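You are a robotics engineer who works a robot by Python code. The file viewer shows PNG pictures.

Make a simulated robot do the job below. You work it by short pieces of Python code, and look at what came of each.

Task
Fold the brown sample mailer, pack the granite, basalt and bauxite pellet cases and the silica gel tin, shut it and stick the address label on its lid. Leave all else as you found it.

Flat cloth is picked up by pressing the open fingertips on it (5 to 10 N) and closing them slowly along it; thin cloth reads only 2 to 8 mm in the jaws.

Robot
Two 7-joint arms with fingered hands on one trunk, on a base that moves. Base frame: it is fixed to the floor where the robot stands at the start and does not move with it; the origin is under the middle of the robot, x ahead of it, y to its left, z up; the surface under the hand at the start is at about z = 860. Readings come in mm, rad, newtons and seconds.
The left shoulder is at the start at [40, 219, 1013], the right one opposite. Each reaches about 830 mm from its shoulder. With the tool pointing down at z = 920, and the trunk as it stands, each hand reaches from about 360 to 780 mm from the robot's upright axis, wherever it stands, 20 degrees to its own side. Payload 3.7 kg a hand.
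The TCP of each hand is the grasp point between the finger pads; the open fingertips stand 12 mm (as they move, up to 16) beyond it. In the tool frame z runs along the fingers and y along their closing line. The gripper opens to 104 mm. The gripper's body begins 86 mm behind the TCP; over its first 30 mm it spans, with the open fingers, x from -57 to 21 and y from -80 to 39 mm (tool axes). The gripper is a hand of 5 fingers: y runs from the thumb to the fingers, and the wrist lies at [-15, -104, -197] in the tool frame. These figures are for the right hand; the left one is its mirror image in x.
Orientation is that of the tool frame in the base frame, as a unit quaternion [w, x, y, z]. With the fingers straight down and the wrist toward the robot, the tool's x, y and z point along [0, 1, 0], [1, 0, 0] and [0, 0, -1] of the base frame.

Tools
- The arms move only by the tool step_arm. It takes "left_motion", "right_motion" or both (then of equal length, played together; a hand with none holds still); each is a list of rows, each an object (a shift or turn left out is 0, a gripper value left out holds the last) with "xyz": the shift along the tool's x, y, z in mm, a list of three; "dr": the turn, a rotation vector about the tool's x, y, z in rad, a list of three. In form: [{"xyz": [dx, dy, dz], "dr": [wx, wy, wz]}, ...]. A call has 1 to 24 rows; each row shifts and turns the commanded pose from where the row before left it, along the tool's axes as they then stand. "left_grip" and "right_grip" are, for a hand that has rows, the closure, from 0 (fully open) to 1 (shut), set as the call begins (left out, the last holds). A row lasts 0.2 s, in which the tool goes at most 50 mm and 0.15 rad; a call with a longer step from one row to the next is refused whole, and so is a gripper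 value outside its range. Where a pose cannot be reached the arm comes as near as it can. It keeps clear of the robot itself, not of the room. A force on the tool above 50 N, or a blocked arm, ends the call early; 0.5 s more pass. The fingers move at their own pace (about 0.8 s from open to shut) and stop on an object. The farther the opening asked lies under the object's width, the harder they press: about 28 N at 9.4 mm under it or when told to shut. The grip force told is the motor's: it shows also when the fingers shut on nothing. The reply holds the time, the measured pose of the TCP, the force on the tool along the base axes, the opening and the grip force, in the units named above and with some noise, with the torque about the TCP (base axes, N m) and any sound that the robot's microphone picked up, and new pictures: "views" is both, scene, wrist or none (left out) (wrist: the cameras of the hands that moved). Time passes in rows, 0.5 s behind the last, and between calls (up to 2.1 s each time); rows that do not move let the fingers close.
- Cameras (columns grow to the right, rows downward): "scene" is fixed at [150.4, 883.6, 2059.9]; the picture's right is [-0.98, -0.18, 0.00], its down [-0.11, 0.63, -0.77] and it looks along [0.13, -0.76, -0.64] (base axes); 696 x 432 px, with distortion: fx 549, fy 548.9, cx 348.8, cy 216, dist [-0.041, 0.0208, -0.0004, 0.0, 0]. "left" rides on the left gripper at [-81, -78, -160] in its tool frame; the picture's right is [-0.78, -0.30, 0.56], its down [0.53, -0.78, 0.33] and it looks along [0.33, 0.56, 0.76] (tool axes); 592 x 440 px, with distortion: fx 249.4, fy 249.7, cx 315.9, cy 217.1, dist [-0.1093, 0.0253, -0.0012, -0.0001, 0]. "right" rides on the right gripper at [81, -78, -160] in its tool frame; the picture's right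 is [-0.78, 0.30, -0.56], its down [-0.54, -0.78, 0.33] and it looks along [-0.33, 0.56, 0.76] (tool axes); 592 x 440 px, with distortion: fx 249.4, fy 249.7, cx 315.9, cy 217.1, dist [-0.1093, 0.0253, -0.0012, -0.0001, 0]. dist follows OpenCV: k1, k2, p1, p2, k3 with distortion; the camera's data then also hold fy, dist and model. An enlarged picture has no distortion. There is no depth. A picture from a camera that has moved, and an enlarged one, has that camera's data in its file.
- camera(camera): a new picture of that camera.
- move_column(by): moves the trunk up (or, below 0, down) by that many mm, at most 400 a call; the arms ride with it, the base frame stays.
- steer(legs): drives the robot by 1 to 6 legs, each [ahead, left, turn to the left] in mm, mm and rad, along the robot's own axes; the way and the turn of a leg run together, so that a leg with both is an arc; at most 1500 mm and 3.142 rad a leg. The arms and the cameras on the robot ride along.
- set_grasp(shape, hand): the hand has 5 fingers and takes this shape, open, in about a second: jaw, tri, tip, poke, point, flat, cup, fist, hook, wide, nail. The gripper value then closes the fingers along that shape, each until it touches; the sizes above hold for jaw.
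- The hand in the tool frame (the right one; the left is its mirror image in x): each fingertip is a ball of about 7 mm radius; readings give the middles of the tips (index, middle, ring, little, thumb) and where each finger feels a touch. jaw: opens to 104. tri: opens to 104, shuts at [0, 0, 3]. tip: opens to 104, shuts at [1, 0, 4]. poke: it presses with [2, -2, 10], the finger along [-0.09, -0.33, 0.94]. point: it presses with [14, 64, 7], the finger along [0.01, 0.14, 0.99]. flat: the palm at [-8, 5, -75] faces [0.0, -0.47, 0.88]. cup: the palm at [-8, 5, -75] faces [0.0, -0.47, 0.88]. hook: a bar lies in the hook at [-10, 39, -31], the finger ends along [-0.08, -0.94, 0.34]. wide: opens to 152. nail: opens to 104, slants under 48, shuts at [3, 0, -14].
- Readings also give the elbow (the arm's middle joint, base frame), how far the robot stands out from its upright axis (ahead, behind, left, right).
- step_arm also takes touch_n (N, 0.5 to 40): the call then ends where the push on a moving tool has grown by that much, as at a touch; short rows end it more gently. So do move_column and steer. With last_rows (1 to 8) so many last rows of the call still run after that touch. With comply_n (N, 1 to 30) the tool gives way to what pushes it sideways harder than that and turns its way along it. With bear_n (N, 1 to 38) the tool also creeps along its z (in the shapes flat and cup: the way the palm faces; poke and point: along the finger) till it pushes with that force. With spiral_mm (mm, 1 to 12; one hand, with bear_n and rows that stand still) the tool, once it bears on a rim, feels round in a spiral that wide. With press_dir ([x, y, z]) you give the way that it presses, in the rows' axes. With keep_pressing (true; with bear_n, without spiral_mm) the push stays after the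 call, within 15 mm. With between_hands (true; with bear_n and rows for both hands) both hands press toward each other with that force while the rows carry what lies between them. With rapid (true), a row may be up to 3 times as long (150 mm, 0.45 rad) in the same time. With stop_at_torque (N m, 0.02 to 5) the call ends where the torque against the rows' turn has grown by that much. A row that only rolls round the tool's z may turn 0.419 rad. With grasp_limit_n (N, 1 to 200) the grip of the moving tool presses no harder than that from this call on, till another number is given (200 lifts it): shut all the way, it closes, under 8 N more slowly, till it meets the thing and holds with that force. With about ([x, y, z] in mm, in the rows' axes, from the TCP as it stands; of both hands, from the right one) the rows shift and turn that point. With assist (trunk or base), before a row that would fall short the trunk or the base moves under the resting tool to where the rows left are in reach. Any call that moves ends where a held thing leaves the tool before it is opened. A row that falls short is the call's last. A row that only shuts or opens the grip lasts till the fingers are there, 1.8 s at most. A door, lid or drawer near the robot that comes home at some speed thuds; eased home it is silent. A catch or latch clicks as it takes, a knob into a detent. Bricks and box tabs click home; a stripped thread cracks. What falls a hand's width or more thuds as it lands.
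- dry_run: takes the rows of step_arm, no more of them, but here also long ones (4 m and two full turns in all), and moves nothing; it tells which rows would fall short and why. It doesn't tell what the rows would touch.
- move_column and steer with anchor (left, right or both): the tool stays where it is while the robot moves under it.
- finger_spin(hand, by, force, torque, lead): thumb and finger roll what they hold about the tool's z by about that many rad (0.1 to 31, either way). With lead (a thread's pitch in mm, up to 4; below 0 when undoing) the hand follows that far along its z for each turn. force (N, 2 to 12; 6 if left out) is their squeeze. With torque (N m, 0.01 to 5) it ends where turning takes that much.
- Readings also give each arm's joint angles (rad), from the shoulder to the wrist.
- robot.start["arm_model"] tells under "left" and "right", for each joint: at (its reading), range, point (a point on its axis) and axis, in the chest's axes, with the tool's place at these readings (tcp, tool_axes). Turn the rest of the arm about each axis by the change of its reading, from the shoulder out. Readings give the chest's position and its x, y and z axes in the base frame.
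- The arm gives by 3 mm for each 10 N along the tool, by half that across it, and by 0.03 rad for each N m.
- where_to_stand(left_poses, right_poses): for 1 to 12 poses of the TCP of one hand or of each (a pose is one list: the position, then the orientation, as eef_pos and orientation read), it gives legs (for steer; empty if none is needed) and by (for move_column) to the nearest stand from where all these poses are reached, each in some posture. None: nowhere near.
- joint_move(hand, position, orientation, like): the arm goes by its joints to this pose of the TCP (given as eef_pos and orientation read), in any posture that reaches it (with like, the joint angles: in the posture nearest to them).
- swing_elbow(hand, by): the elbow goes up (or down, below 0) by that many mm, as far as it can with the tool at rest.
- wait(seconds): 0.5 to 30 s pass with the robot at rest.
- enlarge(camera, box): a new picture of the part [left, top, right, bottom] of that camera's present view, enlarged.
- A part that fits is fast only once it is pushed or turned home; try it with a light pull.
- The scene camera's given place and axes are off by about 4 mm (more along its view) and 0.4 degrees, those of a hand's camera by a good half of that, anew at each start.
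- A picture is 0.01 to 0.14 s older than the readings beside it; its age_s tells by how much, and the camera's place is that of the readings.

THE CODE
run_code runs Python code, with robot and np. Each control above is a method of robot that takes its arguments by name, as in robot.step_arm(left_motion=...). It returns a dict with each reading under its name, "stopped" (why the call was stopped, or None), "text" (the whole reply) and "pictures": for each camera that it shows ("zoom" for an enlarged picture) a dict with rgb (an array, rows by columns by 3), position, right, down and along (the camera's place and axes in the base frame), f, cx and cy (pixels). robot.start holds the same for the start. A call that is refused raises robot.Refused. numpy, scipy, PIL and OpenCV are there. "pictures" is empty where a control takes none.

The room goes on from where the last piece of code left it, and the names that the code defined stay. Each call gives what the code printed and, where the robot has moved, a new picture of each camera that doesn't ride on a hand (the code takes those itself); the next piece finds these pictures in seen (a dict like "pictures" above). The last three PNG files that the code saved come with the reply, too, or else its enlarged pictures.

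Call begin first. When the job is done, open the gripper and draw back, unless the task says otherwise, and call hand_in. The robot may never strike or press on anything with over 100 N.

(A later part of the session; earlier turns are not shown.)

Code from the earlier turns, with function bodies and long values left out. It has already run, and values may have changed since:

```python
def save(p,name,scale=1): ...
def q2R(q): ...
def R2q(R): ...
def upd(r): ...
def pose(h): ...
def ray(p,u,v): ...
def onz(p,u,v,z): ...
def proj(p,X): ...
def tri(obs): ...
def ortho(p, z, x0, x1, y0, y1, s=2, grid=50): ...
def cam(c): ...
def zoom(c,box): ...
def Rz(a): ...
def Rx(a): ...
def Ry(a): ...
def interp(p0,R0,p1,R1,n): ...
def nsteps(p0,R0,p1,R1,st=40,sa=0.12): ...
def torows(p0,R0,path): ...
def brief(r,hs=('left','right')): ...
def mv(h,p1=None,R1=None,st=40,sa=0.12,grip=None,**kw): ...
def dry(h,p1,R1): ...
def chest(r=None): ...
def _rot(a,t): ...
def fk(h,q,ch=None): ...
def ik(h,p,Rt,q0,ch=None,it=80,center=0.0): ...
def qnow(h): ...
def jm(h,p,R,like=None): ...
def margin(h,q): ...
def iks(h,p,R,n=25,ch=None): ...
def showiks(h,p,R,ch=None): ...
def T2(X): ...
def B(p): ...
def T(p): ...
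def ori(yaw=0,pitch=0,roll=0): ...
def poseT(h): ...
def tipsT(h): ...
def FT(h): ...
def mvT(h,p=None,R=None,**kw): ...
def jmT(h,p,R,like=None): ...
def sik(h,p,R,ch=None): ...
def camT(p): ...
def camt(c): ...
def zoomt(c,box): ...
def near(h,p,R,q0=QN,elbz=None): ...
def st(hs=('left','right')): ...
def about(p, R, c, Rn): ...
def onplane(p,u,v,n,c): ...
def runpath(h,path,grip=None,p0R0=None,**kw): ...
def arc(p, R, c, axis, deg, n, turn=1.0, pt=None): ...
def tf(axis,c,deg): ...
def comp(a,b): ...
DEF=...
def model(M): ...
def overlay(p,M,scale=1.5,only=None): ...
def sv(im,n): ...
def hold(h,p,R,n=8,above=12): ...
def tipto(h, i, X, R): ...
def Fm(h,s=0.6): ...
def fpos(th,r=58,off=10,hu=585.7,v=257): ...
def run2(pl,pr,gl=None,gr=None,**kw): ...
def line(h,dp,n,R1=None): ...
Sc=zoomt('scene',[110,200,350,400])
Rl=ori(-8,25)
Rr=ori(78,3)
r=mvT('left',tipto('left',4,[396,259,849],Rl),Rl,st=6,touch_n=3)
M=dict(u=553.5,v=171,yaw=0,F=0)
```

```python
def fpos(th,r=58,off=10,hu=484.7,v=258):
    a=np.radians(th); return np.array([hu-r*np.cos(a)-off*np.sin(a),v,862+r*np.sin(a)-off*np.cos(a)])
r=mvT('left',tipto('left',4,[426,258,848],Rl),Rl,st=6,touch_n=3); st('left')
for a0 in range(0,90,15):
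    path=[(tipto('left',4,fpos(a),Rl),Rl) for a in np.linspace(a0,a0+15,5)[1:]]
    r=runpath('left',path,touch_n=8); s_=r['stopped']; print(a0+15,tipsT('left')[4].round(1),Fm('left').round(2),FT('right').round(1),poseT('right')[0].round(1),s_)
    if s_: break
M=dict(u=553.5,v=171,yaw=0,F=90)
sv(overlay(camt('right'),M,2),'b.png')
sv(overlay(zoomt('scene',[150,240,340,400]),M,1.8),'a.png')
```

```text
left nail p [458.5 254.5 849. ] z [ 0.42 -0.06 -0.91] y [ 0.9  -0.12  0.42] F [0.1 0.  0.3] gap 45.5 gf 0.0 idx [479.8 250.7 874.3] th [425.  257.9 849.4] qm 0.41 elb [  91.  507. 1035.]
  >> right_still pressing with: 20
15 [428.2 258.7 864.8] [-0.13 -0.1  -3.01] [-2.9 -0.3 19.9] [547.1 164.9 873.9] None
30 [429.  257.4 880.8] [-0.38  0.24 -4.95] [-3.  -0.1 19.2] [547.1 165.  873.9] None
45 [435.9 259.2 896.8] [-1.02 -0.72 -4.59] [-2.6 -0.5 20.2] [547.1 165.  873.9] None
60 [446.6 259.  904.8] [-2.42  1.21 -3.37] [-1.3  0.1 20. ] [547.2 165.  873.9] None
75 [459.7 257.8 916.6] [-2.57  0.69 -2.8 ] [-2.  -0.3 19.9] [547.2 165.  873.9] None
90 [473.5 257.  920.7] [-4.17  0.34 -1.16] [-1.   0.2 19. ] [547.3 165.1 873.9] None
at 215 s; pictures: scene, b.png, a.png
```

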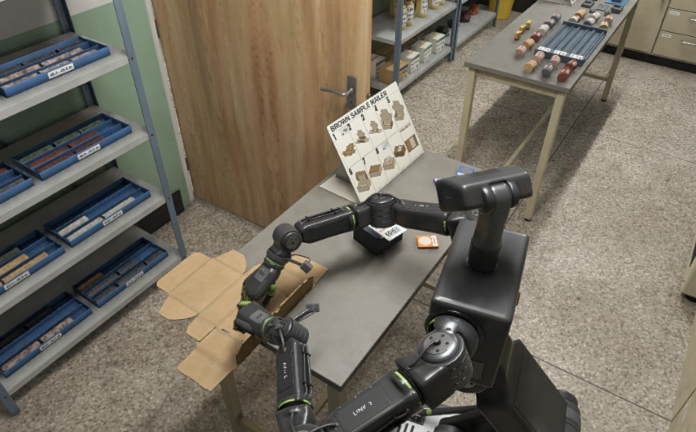

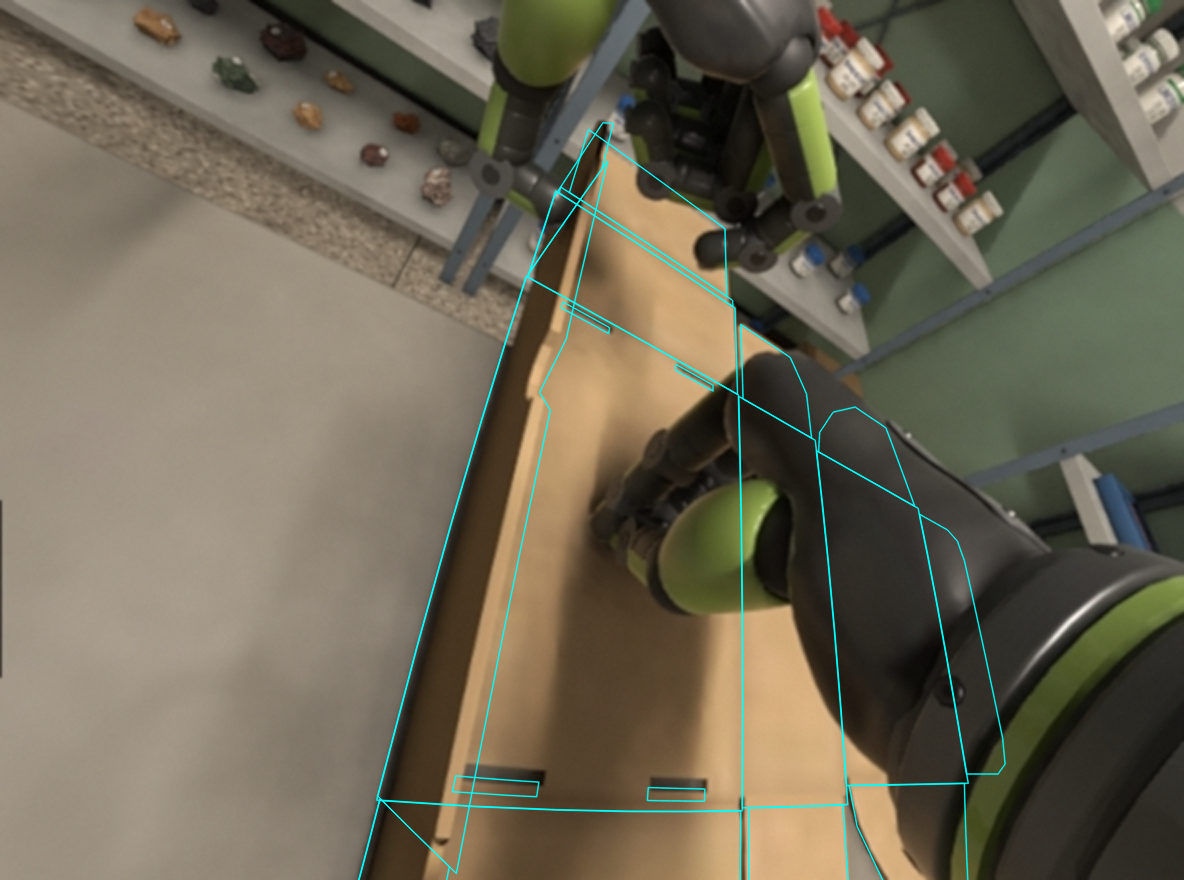

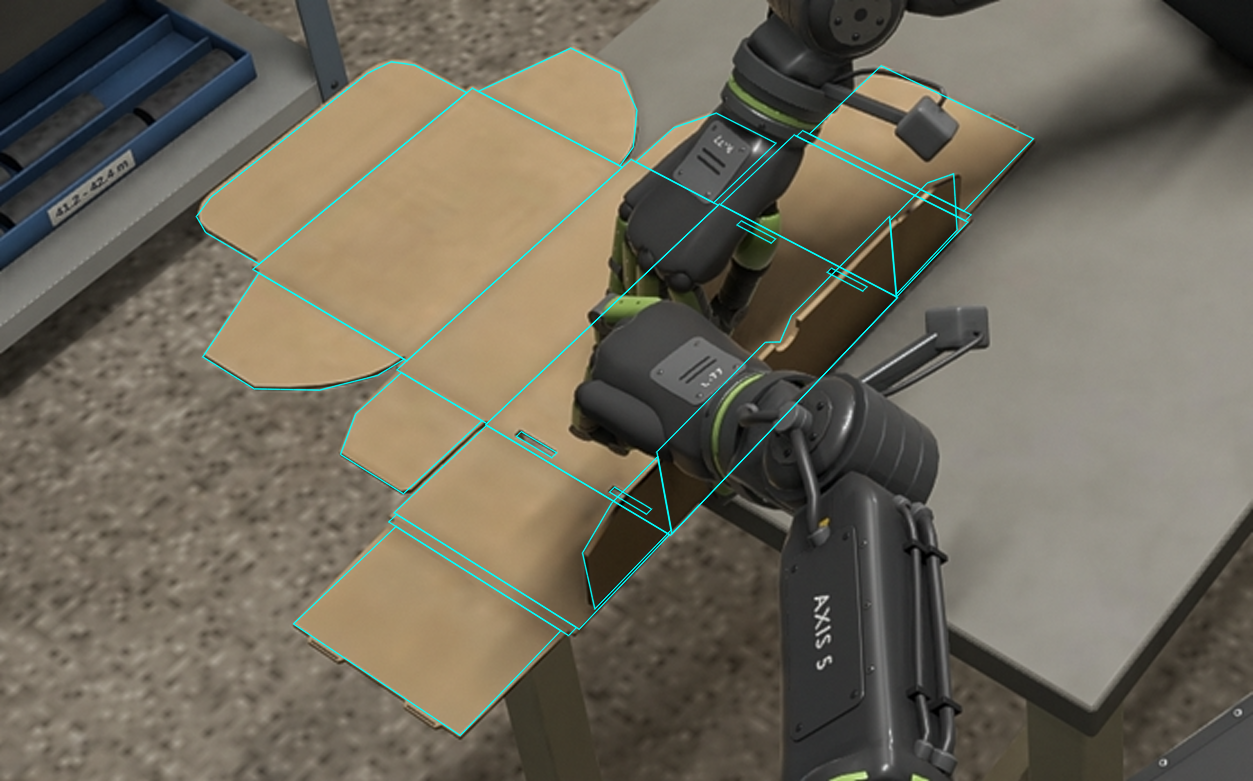

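```python
from scipy.optimize import least_squares, minimize_scalar
Ra=camt('right')
path=[(tipto('left',4,fpos(a),Rl),Rl) for a in np.linspace(90,45,10)[1:]]
r=runpath('left',path); print(Fm('left'))
Rb=camt('right')
M=dict(u=553.5,v=174,yaw=0,F=66)
sv(overlay(Rb,M,2),'b.png')
```

```text
[-0.324  0.274 -0.11 ]
at 218 s; pictures: scene, b.png
```

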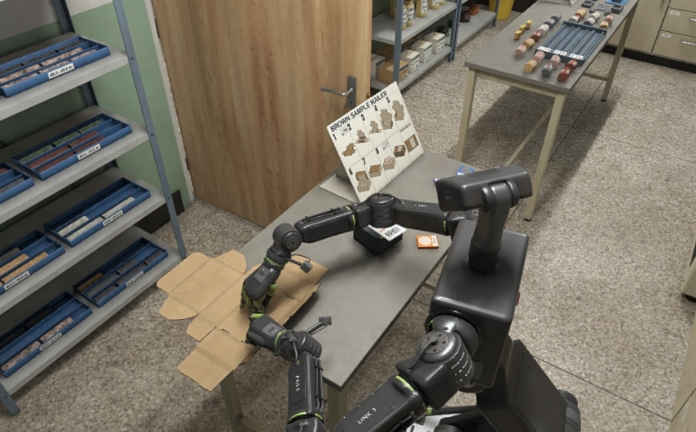

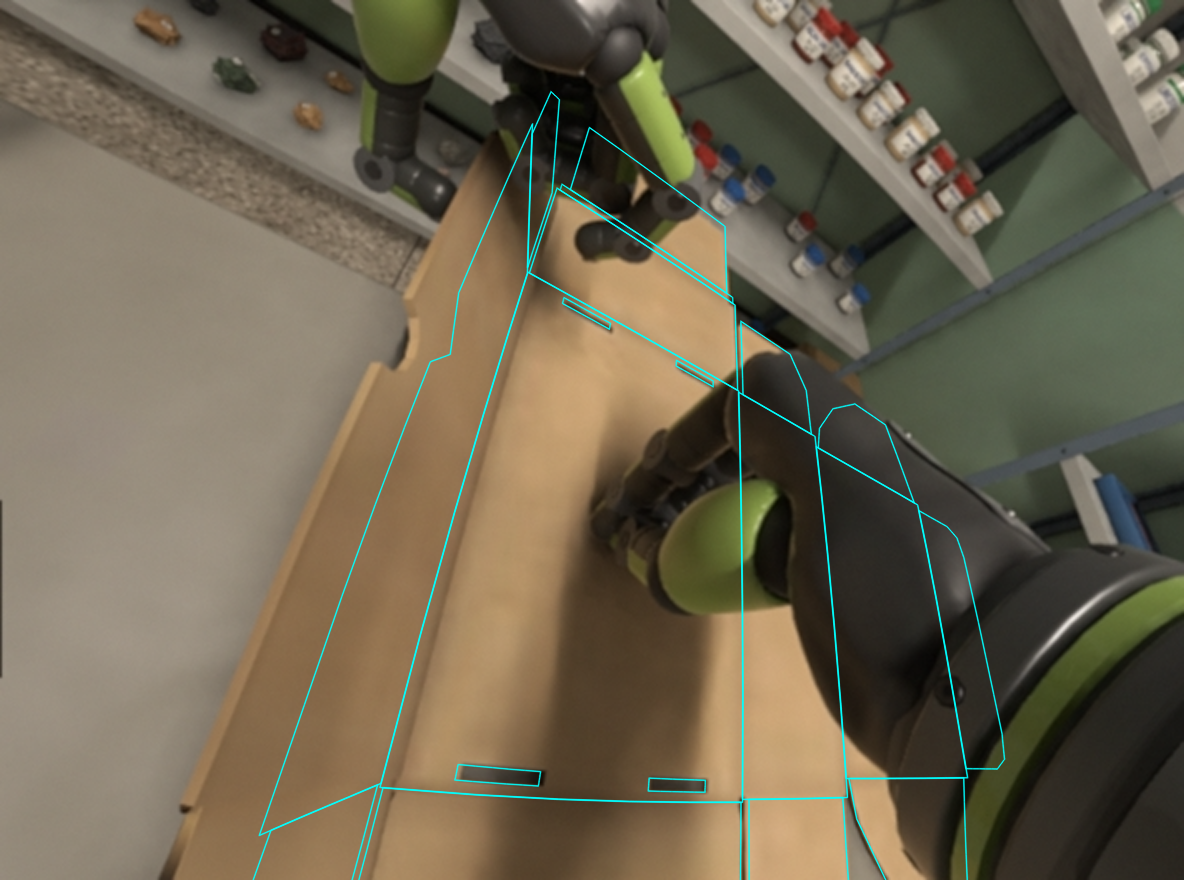

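```python
def fit(M,keys,obs,show=True):
    # obs: (pic, panel, vertex, u, v) in the picture's own pixels
    def res(x):
        P=model({**M,**dict(zip(keys,x))})
        return np.concatenate([(proj(p,P[n][i])[0]-[u,v])/p['f']*np.linalg.norm(P[n][i]-p['position']) for p,n,i,u,v in obs])
    s=least_squares(res,[{**DEF,**M}[k] for k in keys])
    out={**M,**{k:round(float(v),1) for k,v in zip(keys,s.x)}}
    if show: print({k:out[k] for k in keys},'res mm',s.fun.round(1))
    return out
fit(M,['F'],[(Rb,'F',5,193/2,808/2),(Rb,'F',4,380/2,366/2)])
fit(M,['F'],[(Ra,'F',5,448/2,838/2),(Ra,'F',4,551/2,348/2)])
save(zoomt('right',[150,60,270,200]),'a.png',1.5)
```

```text
{'F': 57.5} res mm [-1.3  3.6  1.3 -2.9]
{'F': 87.4} res mm [-1.7  2.5 -2.8 11.2]
at 218 s; pictures: a.png
```

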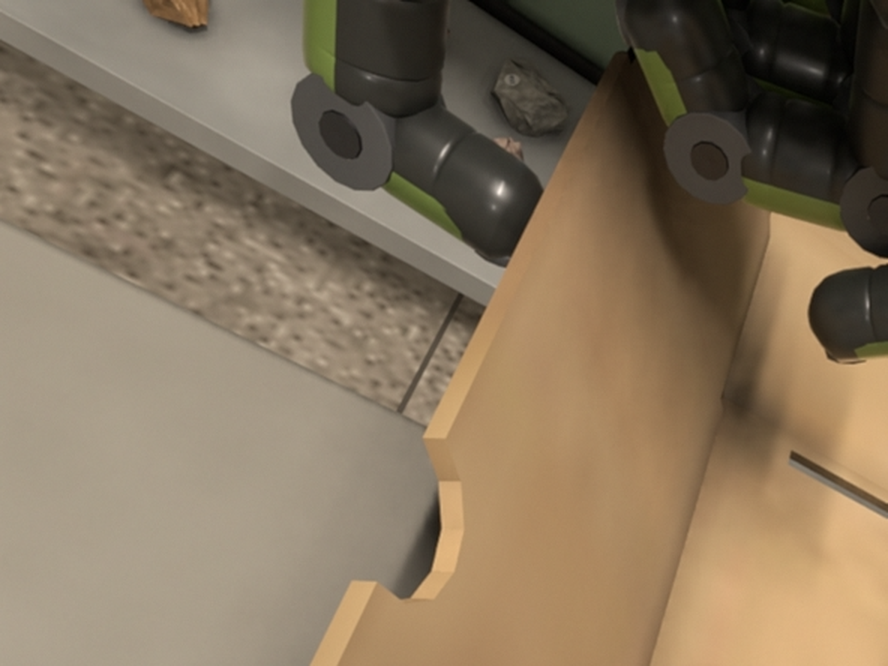

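```python
def rehold(h,p,R,n=20,lift=10):
    p0,R0=poseT(h); p=np.array(p,float)
    mvT(h,p0+[0,0,lift+6],R0,st=10)
    mvT(h,[p[0],p[1],p[2]+8],R,st=20)
    return presson(h,p,R,n)
def presson(h,p,R,n=20):
    r=mvT(h,np.array(p)+[0,0,-8],R,st=2.5,touch_n=2.5)
    r=upd(robot.step_arm(**{h+'_motion':[{}]*10},bear_n=n,keep_pressing=True)); st(h); return r
rehold('right',[568,158,874],Rr,20)
path=[(tipto('left',4,fpos(a),Rl),Rl) for a in np.linspace(45,105,13)[1:]]
r=runpath('left',path,touch_n=8); print(r['stopped'],Fm('left'))
path=[(tipto('left',4,fpos(a,r=56),Rl),Rl) for a in np.linspace(105,124,6)[1:]]
r=runpath('left',path,touch_n=4); print(r['stopped'],Fm('left')); st()
Ra=camt('right')
sv(overlay(Ra,{**M,'F':122},2),'a.png')
path=[(tipto('left',4,fpos(a),Rl),Rl) for a in np.linspace(124,75,10)[1:]]
r=runpath('left',path); print(Fm('left'))
Rb=camt('right')
sv(overlay(Rb,{**M,'F':90},2),'b.png')
```

```text
right jaw p [566.8 159.8 872.1] z [ 0.01  0.06 -1.  ] y [0.21 0.98 0.07] F [-1.7 -1.9 20.4] gap 0.0 gf 27.8 idx [561.7 161.5 869. ] th [569.6 160.  872.1] qm 0.64 elb [ 392. -198. 1055.]
  >> left_mean force: [-0.15, -0.01, 0.0] | right_mean force: [-2.0, -1.03, 16.59] | right_still pressing with: 20
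None [-3.603 -0.097 -0.91 ]
None [-3.548  1.45   1.39 ]
left nail p [541.2 253.7 915.1] z [ 0.43 -0.06 -0.9 ] y [ 0.89 -0.12  0.43] F [-4.6  2.3  1. ] gap 45.2 gf 0.1 idx [562.3 249.9 940.6] th [507.8 257.8 915.8] qm 0.63 elb [ 146.  487. 1060.]
right jaw p [567.  159.9 872.1] z [ 0.01  0.06 -1.  ] y [0.21 0.98 0.07] F [-0.  -0.4 19.3] gap 0.0 gf 28.1 idx [561.9 161.6 869. ] th [569.8 160.1 872.1] qm 0.64 elb [ 392. -198. 1055.]
  >> left_mean force: [-2.69, 2.73, 1.39] | left_touch: [-, -, -, -, [1.8, -25.3, -5.6]] | right_mean force: [-0.76, -1.03, 19.54] | right_still pressing with: 20
[-0.072  0.295  0.23 ]
at 232 s; pictures: scene, a.png, b.png
```

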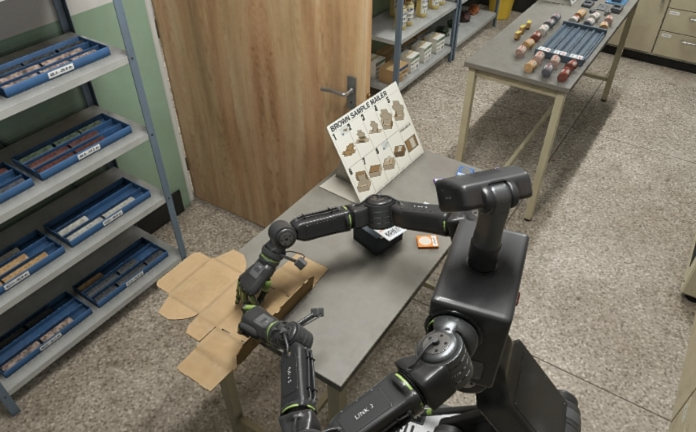

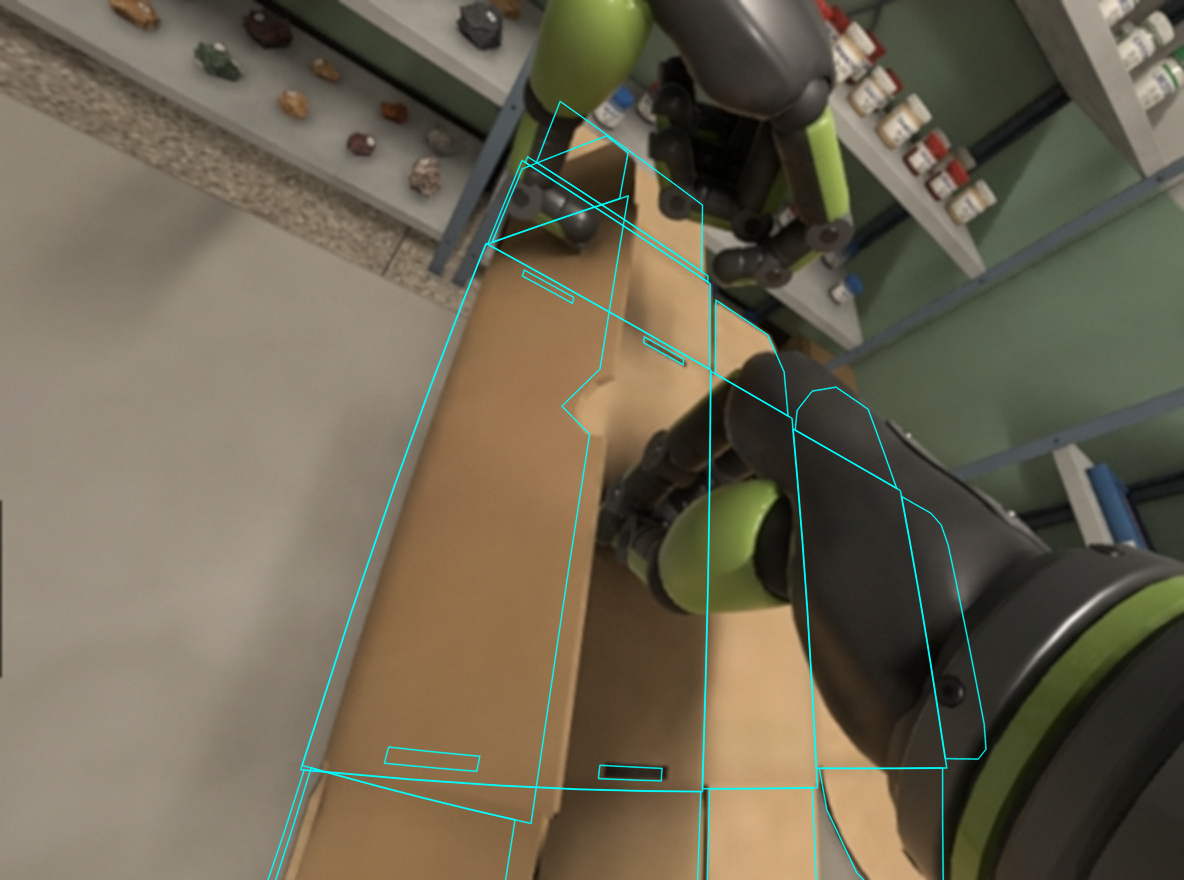

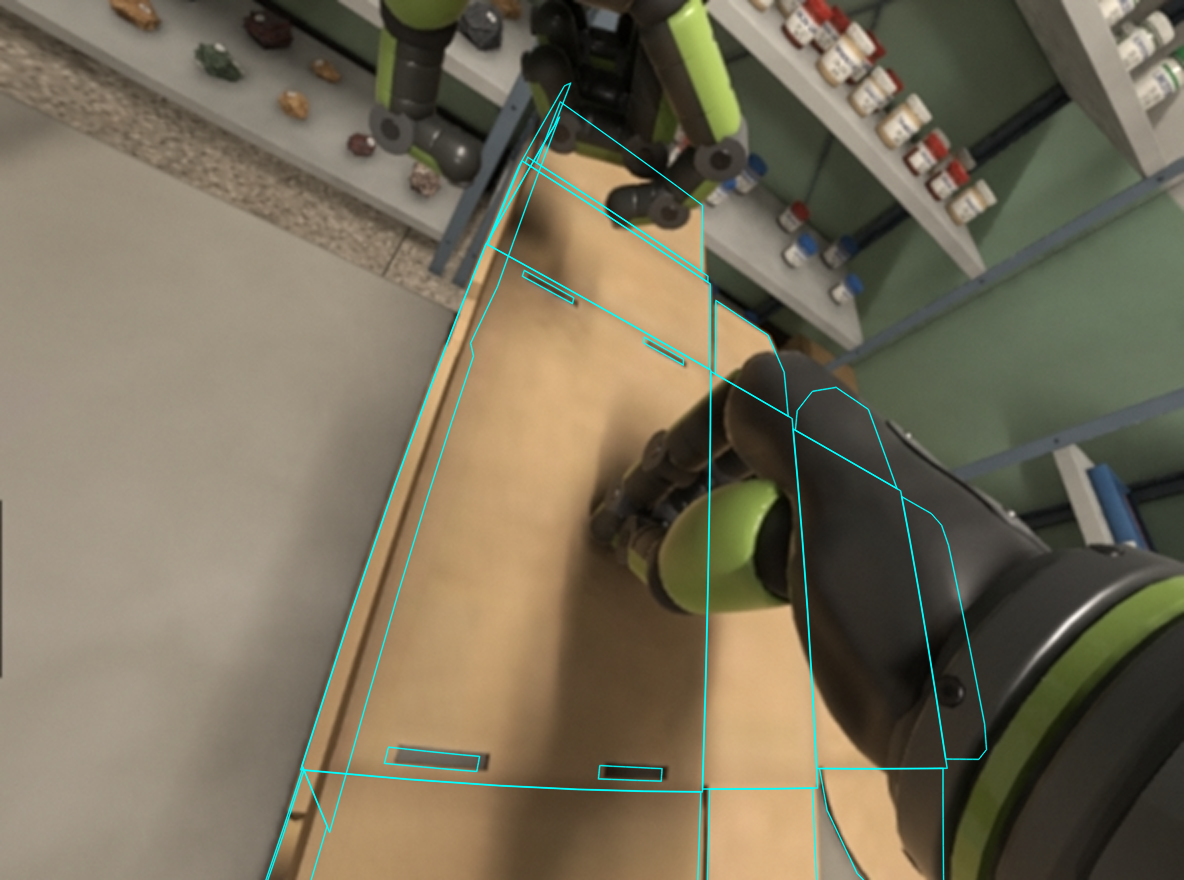

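```python
M=fit({**M,'u':554.3},['F'],[(Rb,'F',5,307/2,816/2)])
path=[(tipto('left',4,fpos(a,r=56),Rl),Rl) for a in np.linspace(75,127.5,14)[1:]]
r=runpath('left',path,touch_n=8); print(r['stopped'],Fm('left'),tipsT('left')[4].round(1))
path=[(tipto('left',4,fpos(a),Rl),Rl) for a in np.linspace(127,75,10)[1:]]
r=runpath('left',path)
p,R=poseT('left'); r=mvT('left',p+[0,0,60],R); r=mvT('left',[470,380,1000],ori(-30,15))
Rb=camt('right')
sv(overlay(Rb,{**M,'F':88},2),'b.png')
sv(overlay(zoomt('scene',[150,240,340,400]),{**M,'F':88,'v':170},1.8),'a.png')
```

```text
{'F': 86.9} res mm [-0.1  2.8]
None [-3.775 -0.204  1.22 ] [511.3 257.5 916. ]
at 240 s; pictures: scene, b.png, a.png
```

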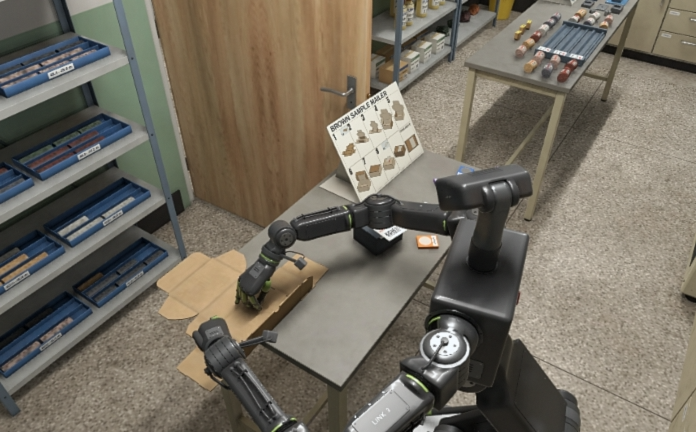

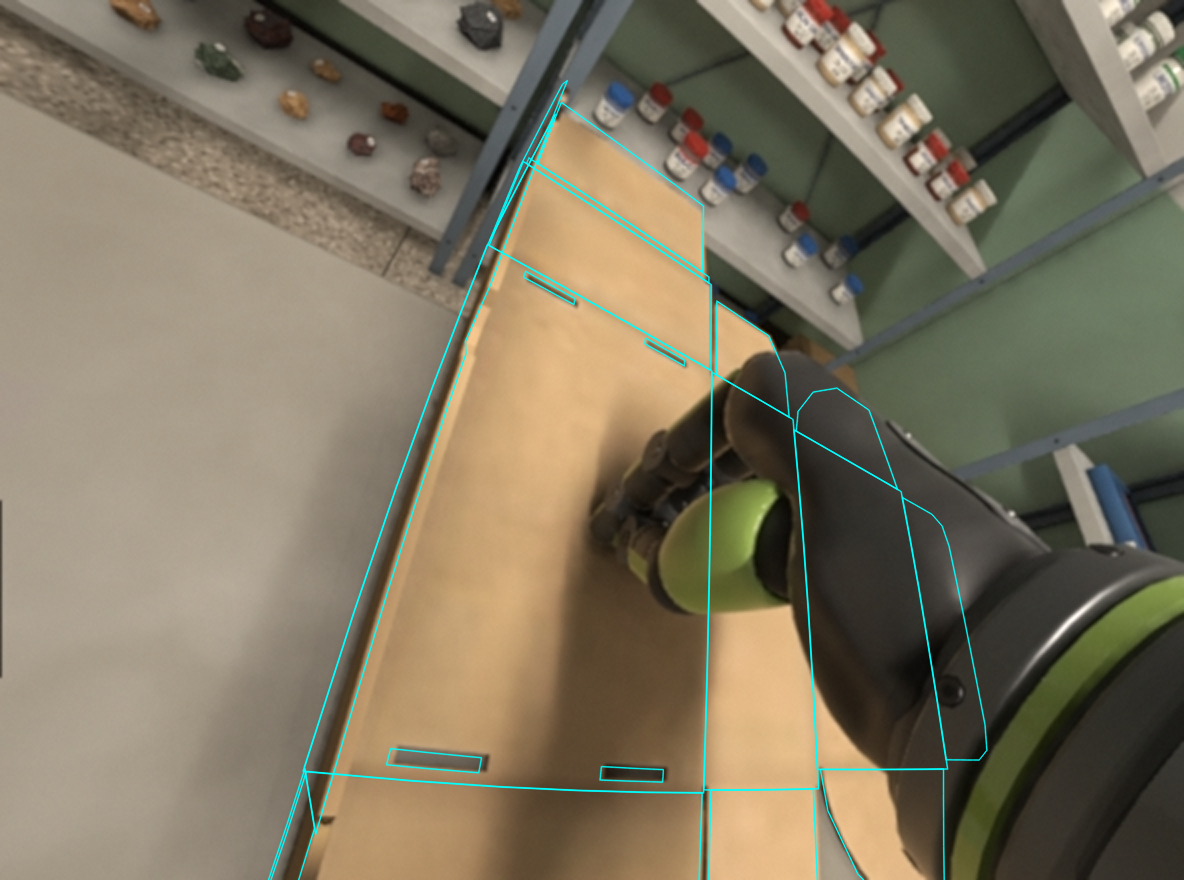

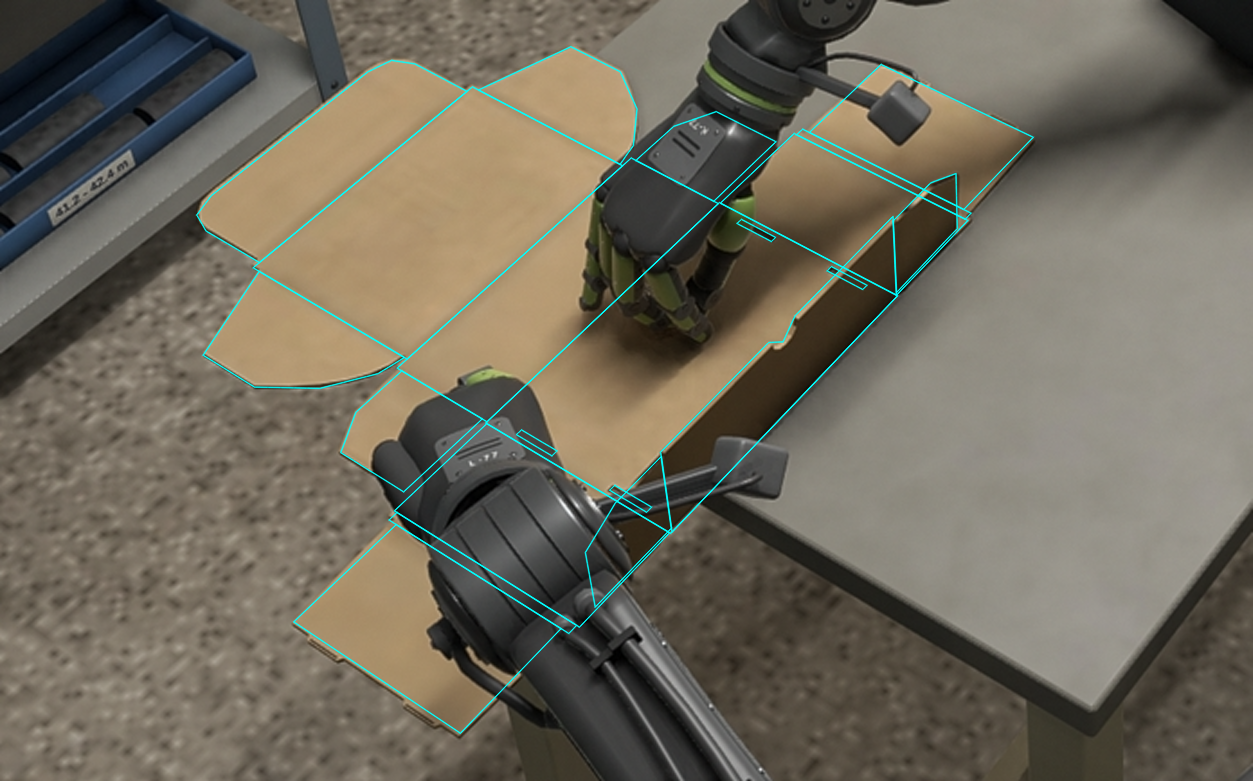

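```python
p,R=poseT('right'); r=mvT('right',p+[0,0,20],R,st=10); r=mvT('right',p+[0,0,100],R,grip=0.55)
r=mvT('left',[400,450,1020],ori(-30,20))
Rr=ori(0,0)
near('right',[484,142,915],Rr,qnow('right')); near('right',[585,73,920],ori(90,0),qnow('right'))
r=mvT('right',[484,142,972],Rr,grip=0.55); st()
M=dict(u=554.3,v=173,yaw=0,F=90)
sv(overlay(camt('right'),M,2),'b.png')
```

```text
right [ 1.37   0.152 -1.42   1.662  0.73  -1.749  1.588] err 0.0 0.000 m 0.26 elb [ 395. -164. 1078.]
right [ 1.337  0.378 -1.171  1.092  1.664 -1.25  -0.754] err 0.0 0.000 m 0.76 elb [ 395. -237. 1076.]
left nail p [ 398.9  447.6 1019.6] z [ 0.29 -0.17 -0.94] y [ 0.81 -0.47  0.34] F [ 0.1 -0.4 -0.6] gap 45.6 gf 0.0 idx [ 419.1  434.7 1042.8] th [ 368.   463.3 1023.1] qm 0.75 elb [ -30.  538. 1128.]
right jaw p [483.3 143.5 970.9] z [ 0.  0. -1.] y [ 1. -0.  0.] F [-0.5  0.7 -0.6] gap 47.0 gf 0.0 idx [512.8 149.7 967.6] th [453.  143.5 967.7] qm 0.24 elb [ 400. -167. 1130.]
at 247 s; pictures: scene, b.png
```

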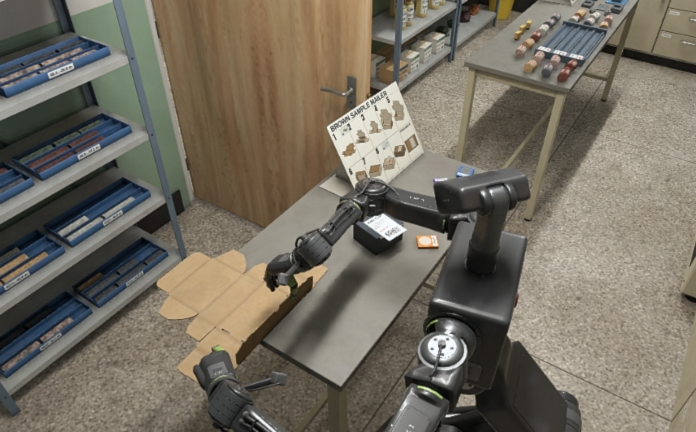

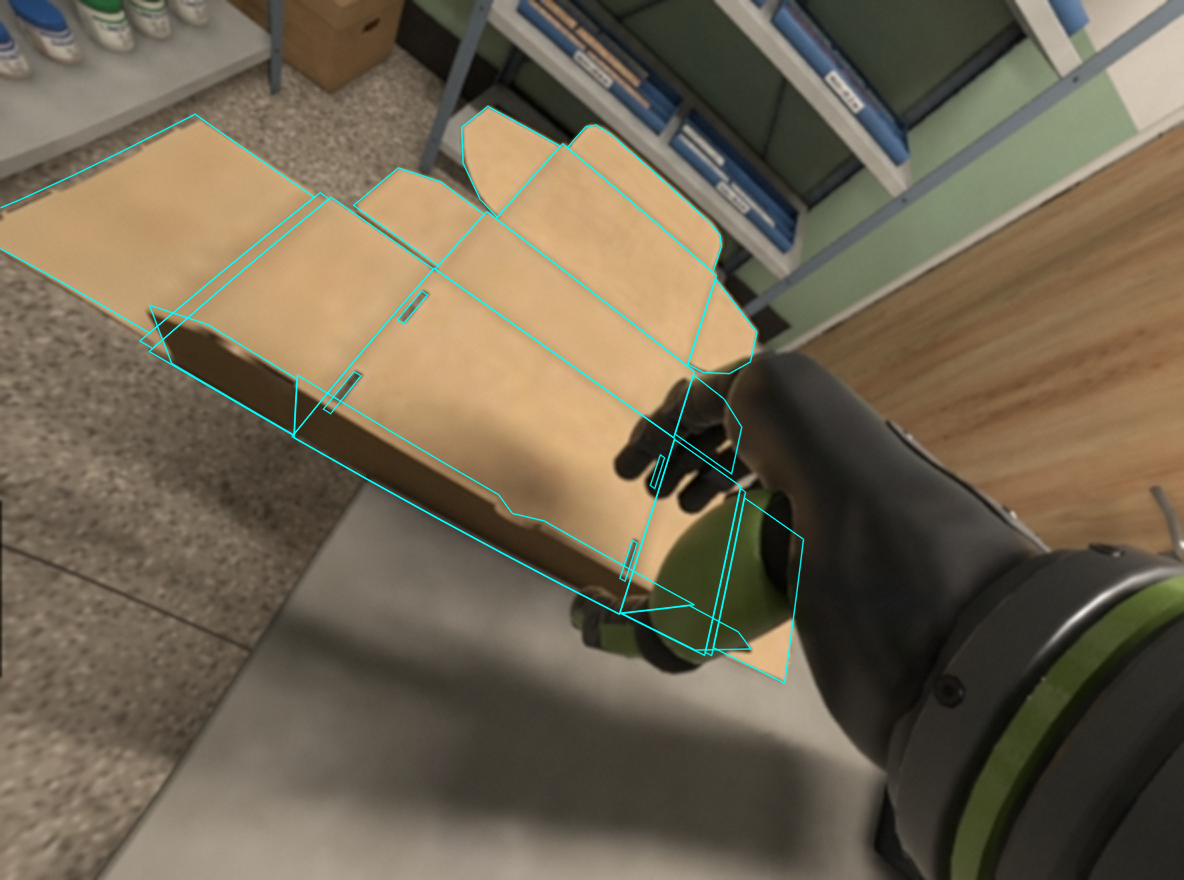

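```python
r=mvT('right',[483,142,917],Rr,st=8,touch_n=3); st('right')
r=upd(robot.step_arm(right_motion=[{}]*6,right_grip=1.0,grasp_limit_n=15)); st('right'); print(r['right_fingertips'])
p,R=poseT('right'); r=mvT('right',p+[0,0,8],R,st=4); st('right')
sv(overlay(camt('right'),M,2),'b.png')
```

```text
right jaw p [482.7 142.4 917.7] z [ 0. -0. -1.] y [ 1. -0.  0.] F [0.1 0.7 0.2] gap 47.0 gf 0.0 idx [512.2 148.7 914.4] th [452.4 142.3 914.5] qm 0.30 elb [ 398. -166. 1100.]
right jaw p [482.6 141.8 918.1] z [ 0. -0. -1.] y [ 1. -0.  0.] F [-0.1  1.   0.5] gap 0.1 gf 14.9 idx [486.2 147.6 912.7] th [473.7 142.5 915.2] qm 0.30 elb [ 399. -166. 1100.]
  >> left_mean force: [0.0, 0.09, -0.04] | right_mean force: [0.15, 0.11, 0.08] | right_touch: [[6.5, 0.5, 4.9], [-9.7, -1.8, 2.8], [-28.2, -3.4, 0.9], -, [-0.1, -4.6, 3.7]]
[[5.8, 3.6, 5.4], [-9.4, 4.9, 3.2], [-28.3, 1.5, 1.1], [-42.6, 2.0, -12.4], [0.7, -8.9, 2.9]]
right jaw p [484.2 143.9 925.1] z [ 0.  0. -1.] y [ 1. -0.  0.] F [ 0.1  0.2 -0.5] gap 0.1 gf 15.0 idx [489.  149.9 920.7] th [477.  145.4 921.9] qm 0.29 elb [ 399. -168. 1106.]
  >> right_touch: [[7.4, 0.5, 4.4], [-9.4, -1.2, 2.6], [-28.0, -3.3, 1.5], -, [0.1, -2.5, 2.9]]
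at 253 s; pictures: scene, b.png
```

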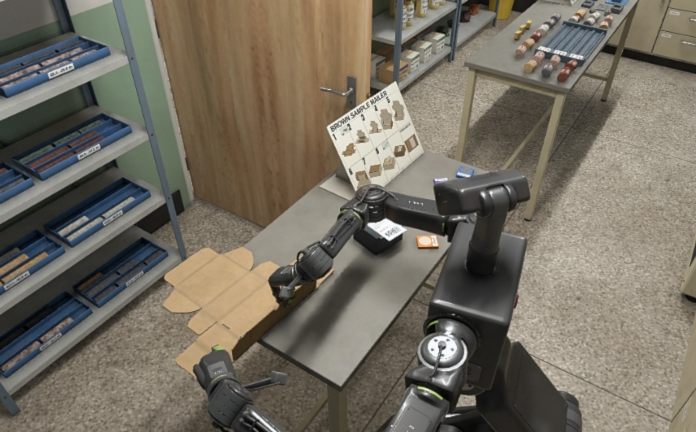

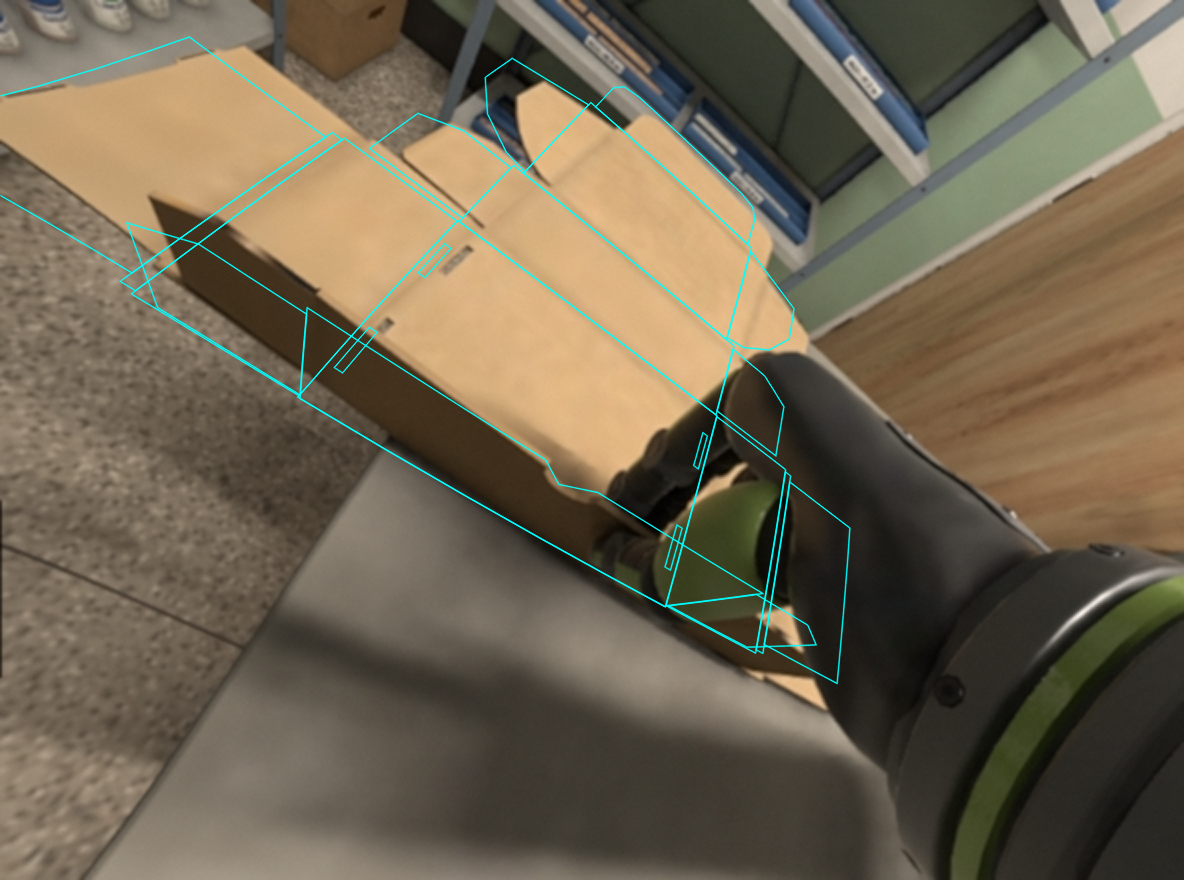

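```python
p0,R0_=poseT('right')
c0=np.array([557,165,0.]); 
def rotpath(p0,R0,c0,c1,deg,n):
    out=[]
    for i in range(1,n+1):
        Q=Rz(deg*i/n); c=c0+(c1-c0)*i/n
        out.append((c+Q@(p0-c0),Q@R0))
    return out
path=rotpath(p0,R0_,c0,np.array([555,142,0.]),96,32)
print(path[15][0],path[-1][0])
r=runpath('right',path[:16],touch_n=6); st('right')
Sc=zoomt('scene',[110,200,370,430])
sv(ortho(Sc,862,200,950,-250,550,1.2),'a.png')
```

```text
[522.973  85.243 925.1  ] [583.625  71.783 925.1  ]
right jaw p [522.7  84.2 924.8] z [ 0.    0.01 -1.  ] y [0.67 0.74 0.01] F [-0.  -0.2 -0.3] gap 0.1 gf 15.1 idx [518.8  93.7 918.5] th [516.8  79.9 921.6] qm 0.78 elb [ 390. -293. 1108.]
  >> right_touch: [[10.5, 0.7, 5.0], [-11.0, -2.0, 3.1], [-26.6, -3.8, 1.0], -, [1.4, -4.0, 3.1]]
at 258 s; pictures: scene, a.png
```

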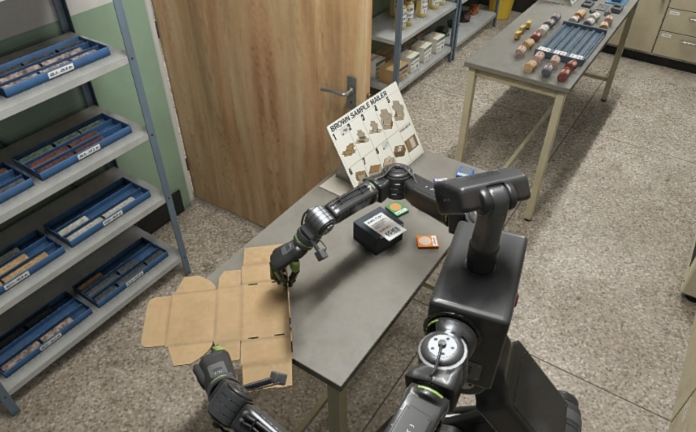

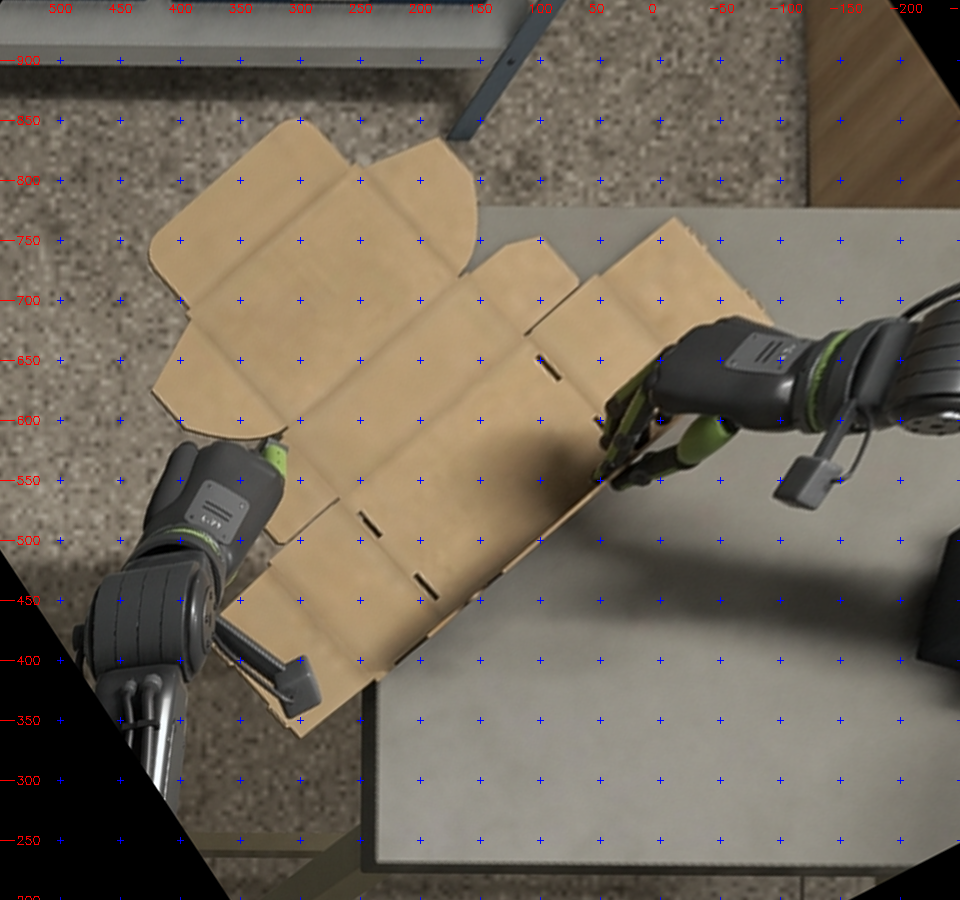

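```python
r=runpath('right',path[16:],touch_n=6); st('right')
Sc=zoomt('scene',[110,200,370,430])
sv(ortho(Sc,862,200,950,-250,550,1.2),'a.png')
```

```text
right jaw p [583.9  72.6 925.9] z [-0.   -0.01 -1.  ] y [-0.1   0.99 -0.01] F [-0.3  0.2 -0.5] gap 0.1 gf 14.5 idx [576.9  76.4 922.1] th [584.5  64.  922.9] qm 0.74 elb [ 400. -236. 1094.]
  >> right_touch: [[7.2, -0.7, 4.7], [-10.2, -2.0, 3.0], [-27.4, -2.7, 0.0], [-42.2, -4.0, -12.4], [0.1, -4.4, 2.7]]
at 261 s; pictures: scene, a.png
```

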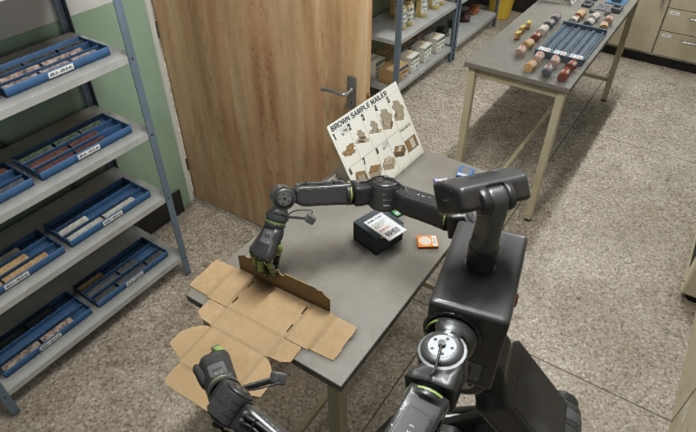

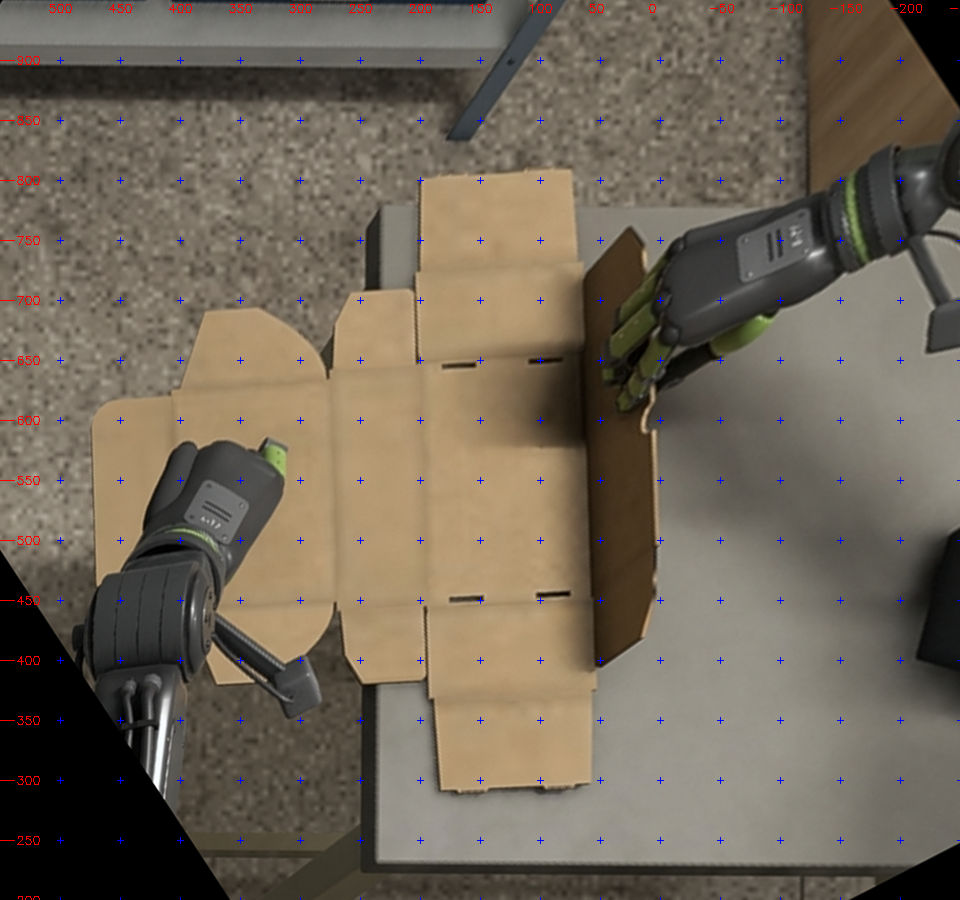

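```python
p,R=poseT('right'); r=mvT('right',p+[0,0,-9],R,st=2,touch_n=2); st('right')
r=mvT('left',[300,480,1020],ori(-30,20)); st('left')
Sc=zoomt('scene',[130,220,370,430])
sv(ortho(Sc,862,200,950,-250,550,1.2),'a.png')
M=dict(u=550,v=136,yaw=92,F=88)
sv(overlay(camt('right'),M,2),'b.png')
```

```text
right jaw p [582.4  71.9 917.2] z [-0.   -0.01 -1.  ] y [-0.1   0.99 -0.01] F [ 0.1 -0.2  1.1] gap 0.1 gf 15.1 idx [576.8  76.1 912.2] th [584.2  63.6 914.6] qm 0.76 elb [ 399. -237. 1092.]
STOPPED: stopped in row 5 (right hand): the force on the tool changed by as much as was asked; the commanded pose now lies on the row's line, as far along as the tool got
  >> right_touch: [[4.9, 1.0, 5.3], [-9.7, -2.0, 2.1], [-27.6, -3.1, 0.1], -, [-1.8, -2.7, 3.1]] | stopped in row 5 (right hand): the force on the tool changed by as much as was asked; the commanded pose now lies on the row's line, as far along as the tool got
left nail p [ 298.9  481.3 1020.1] z [ 0.3  -0.17 -0.94] y [ 0.81 -0.47  0.34] F [ 0.3 -0.1  0.5] gap 45.6 gf 0.1 idx [ 318.9  468.4 1043.4] th [ 268.   496.9 1023.4] qm 0.53 elb [-124.  519. 1152.]
  >> right_touch: [[6.5, 0.2, 5.0], [-10.0, -1.5, 2.8], [-25.7, -2.6, -1.3], -, [-0.6, -2.4, 3.1]]
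at 264 s; pictures: scene, a.png, b.png
```

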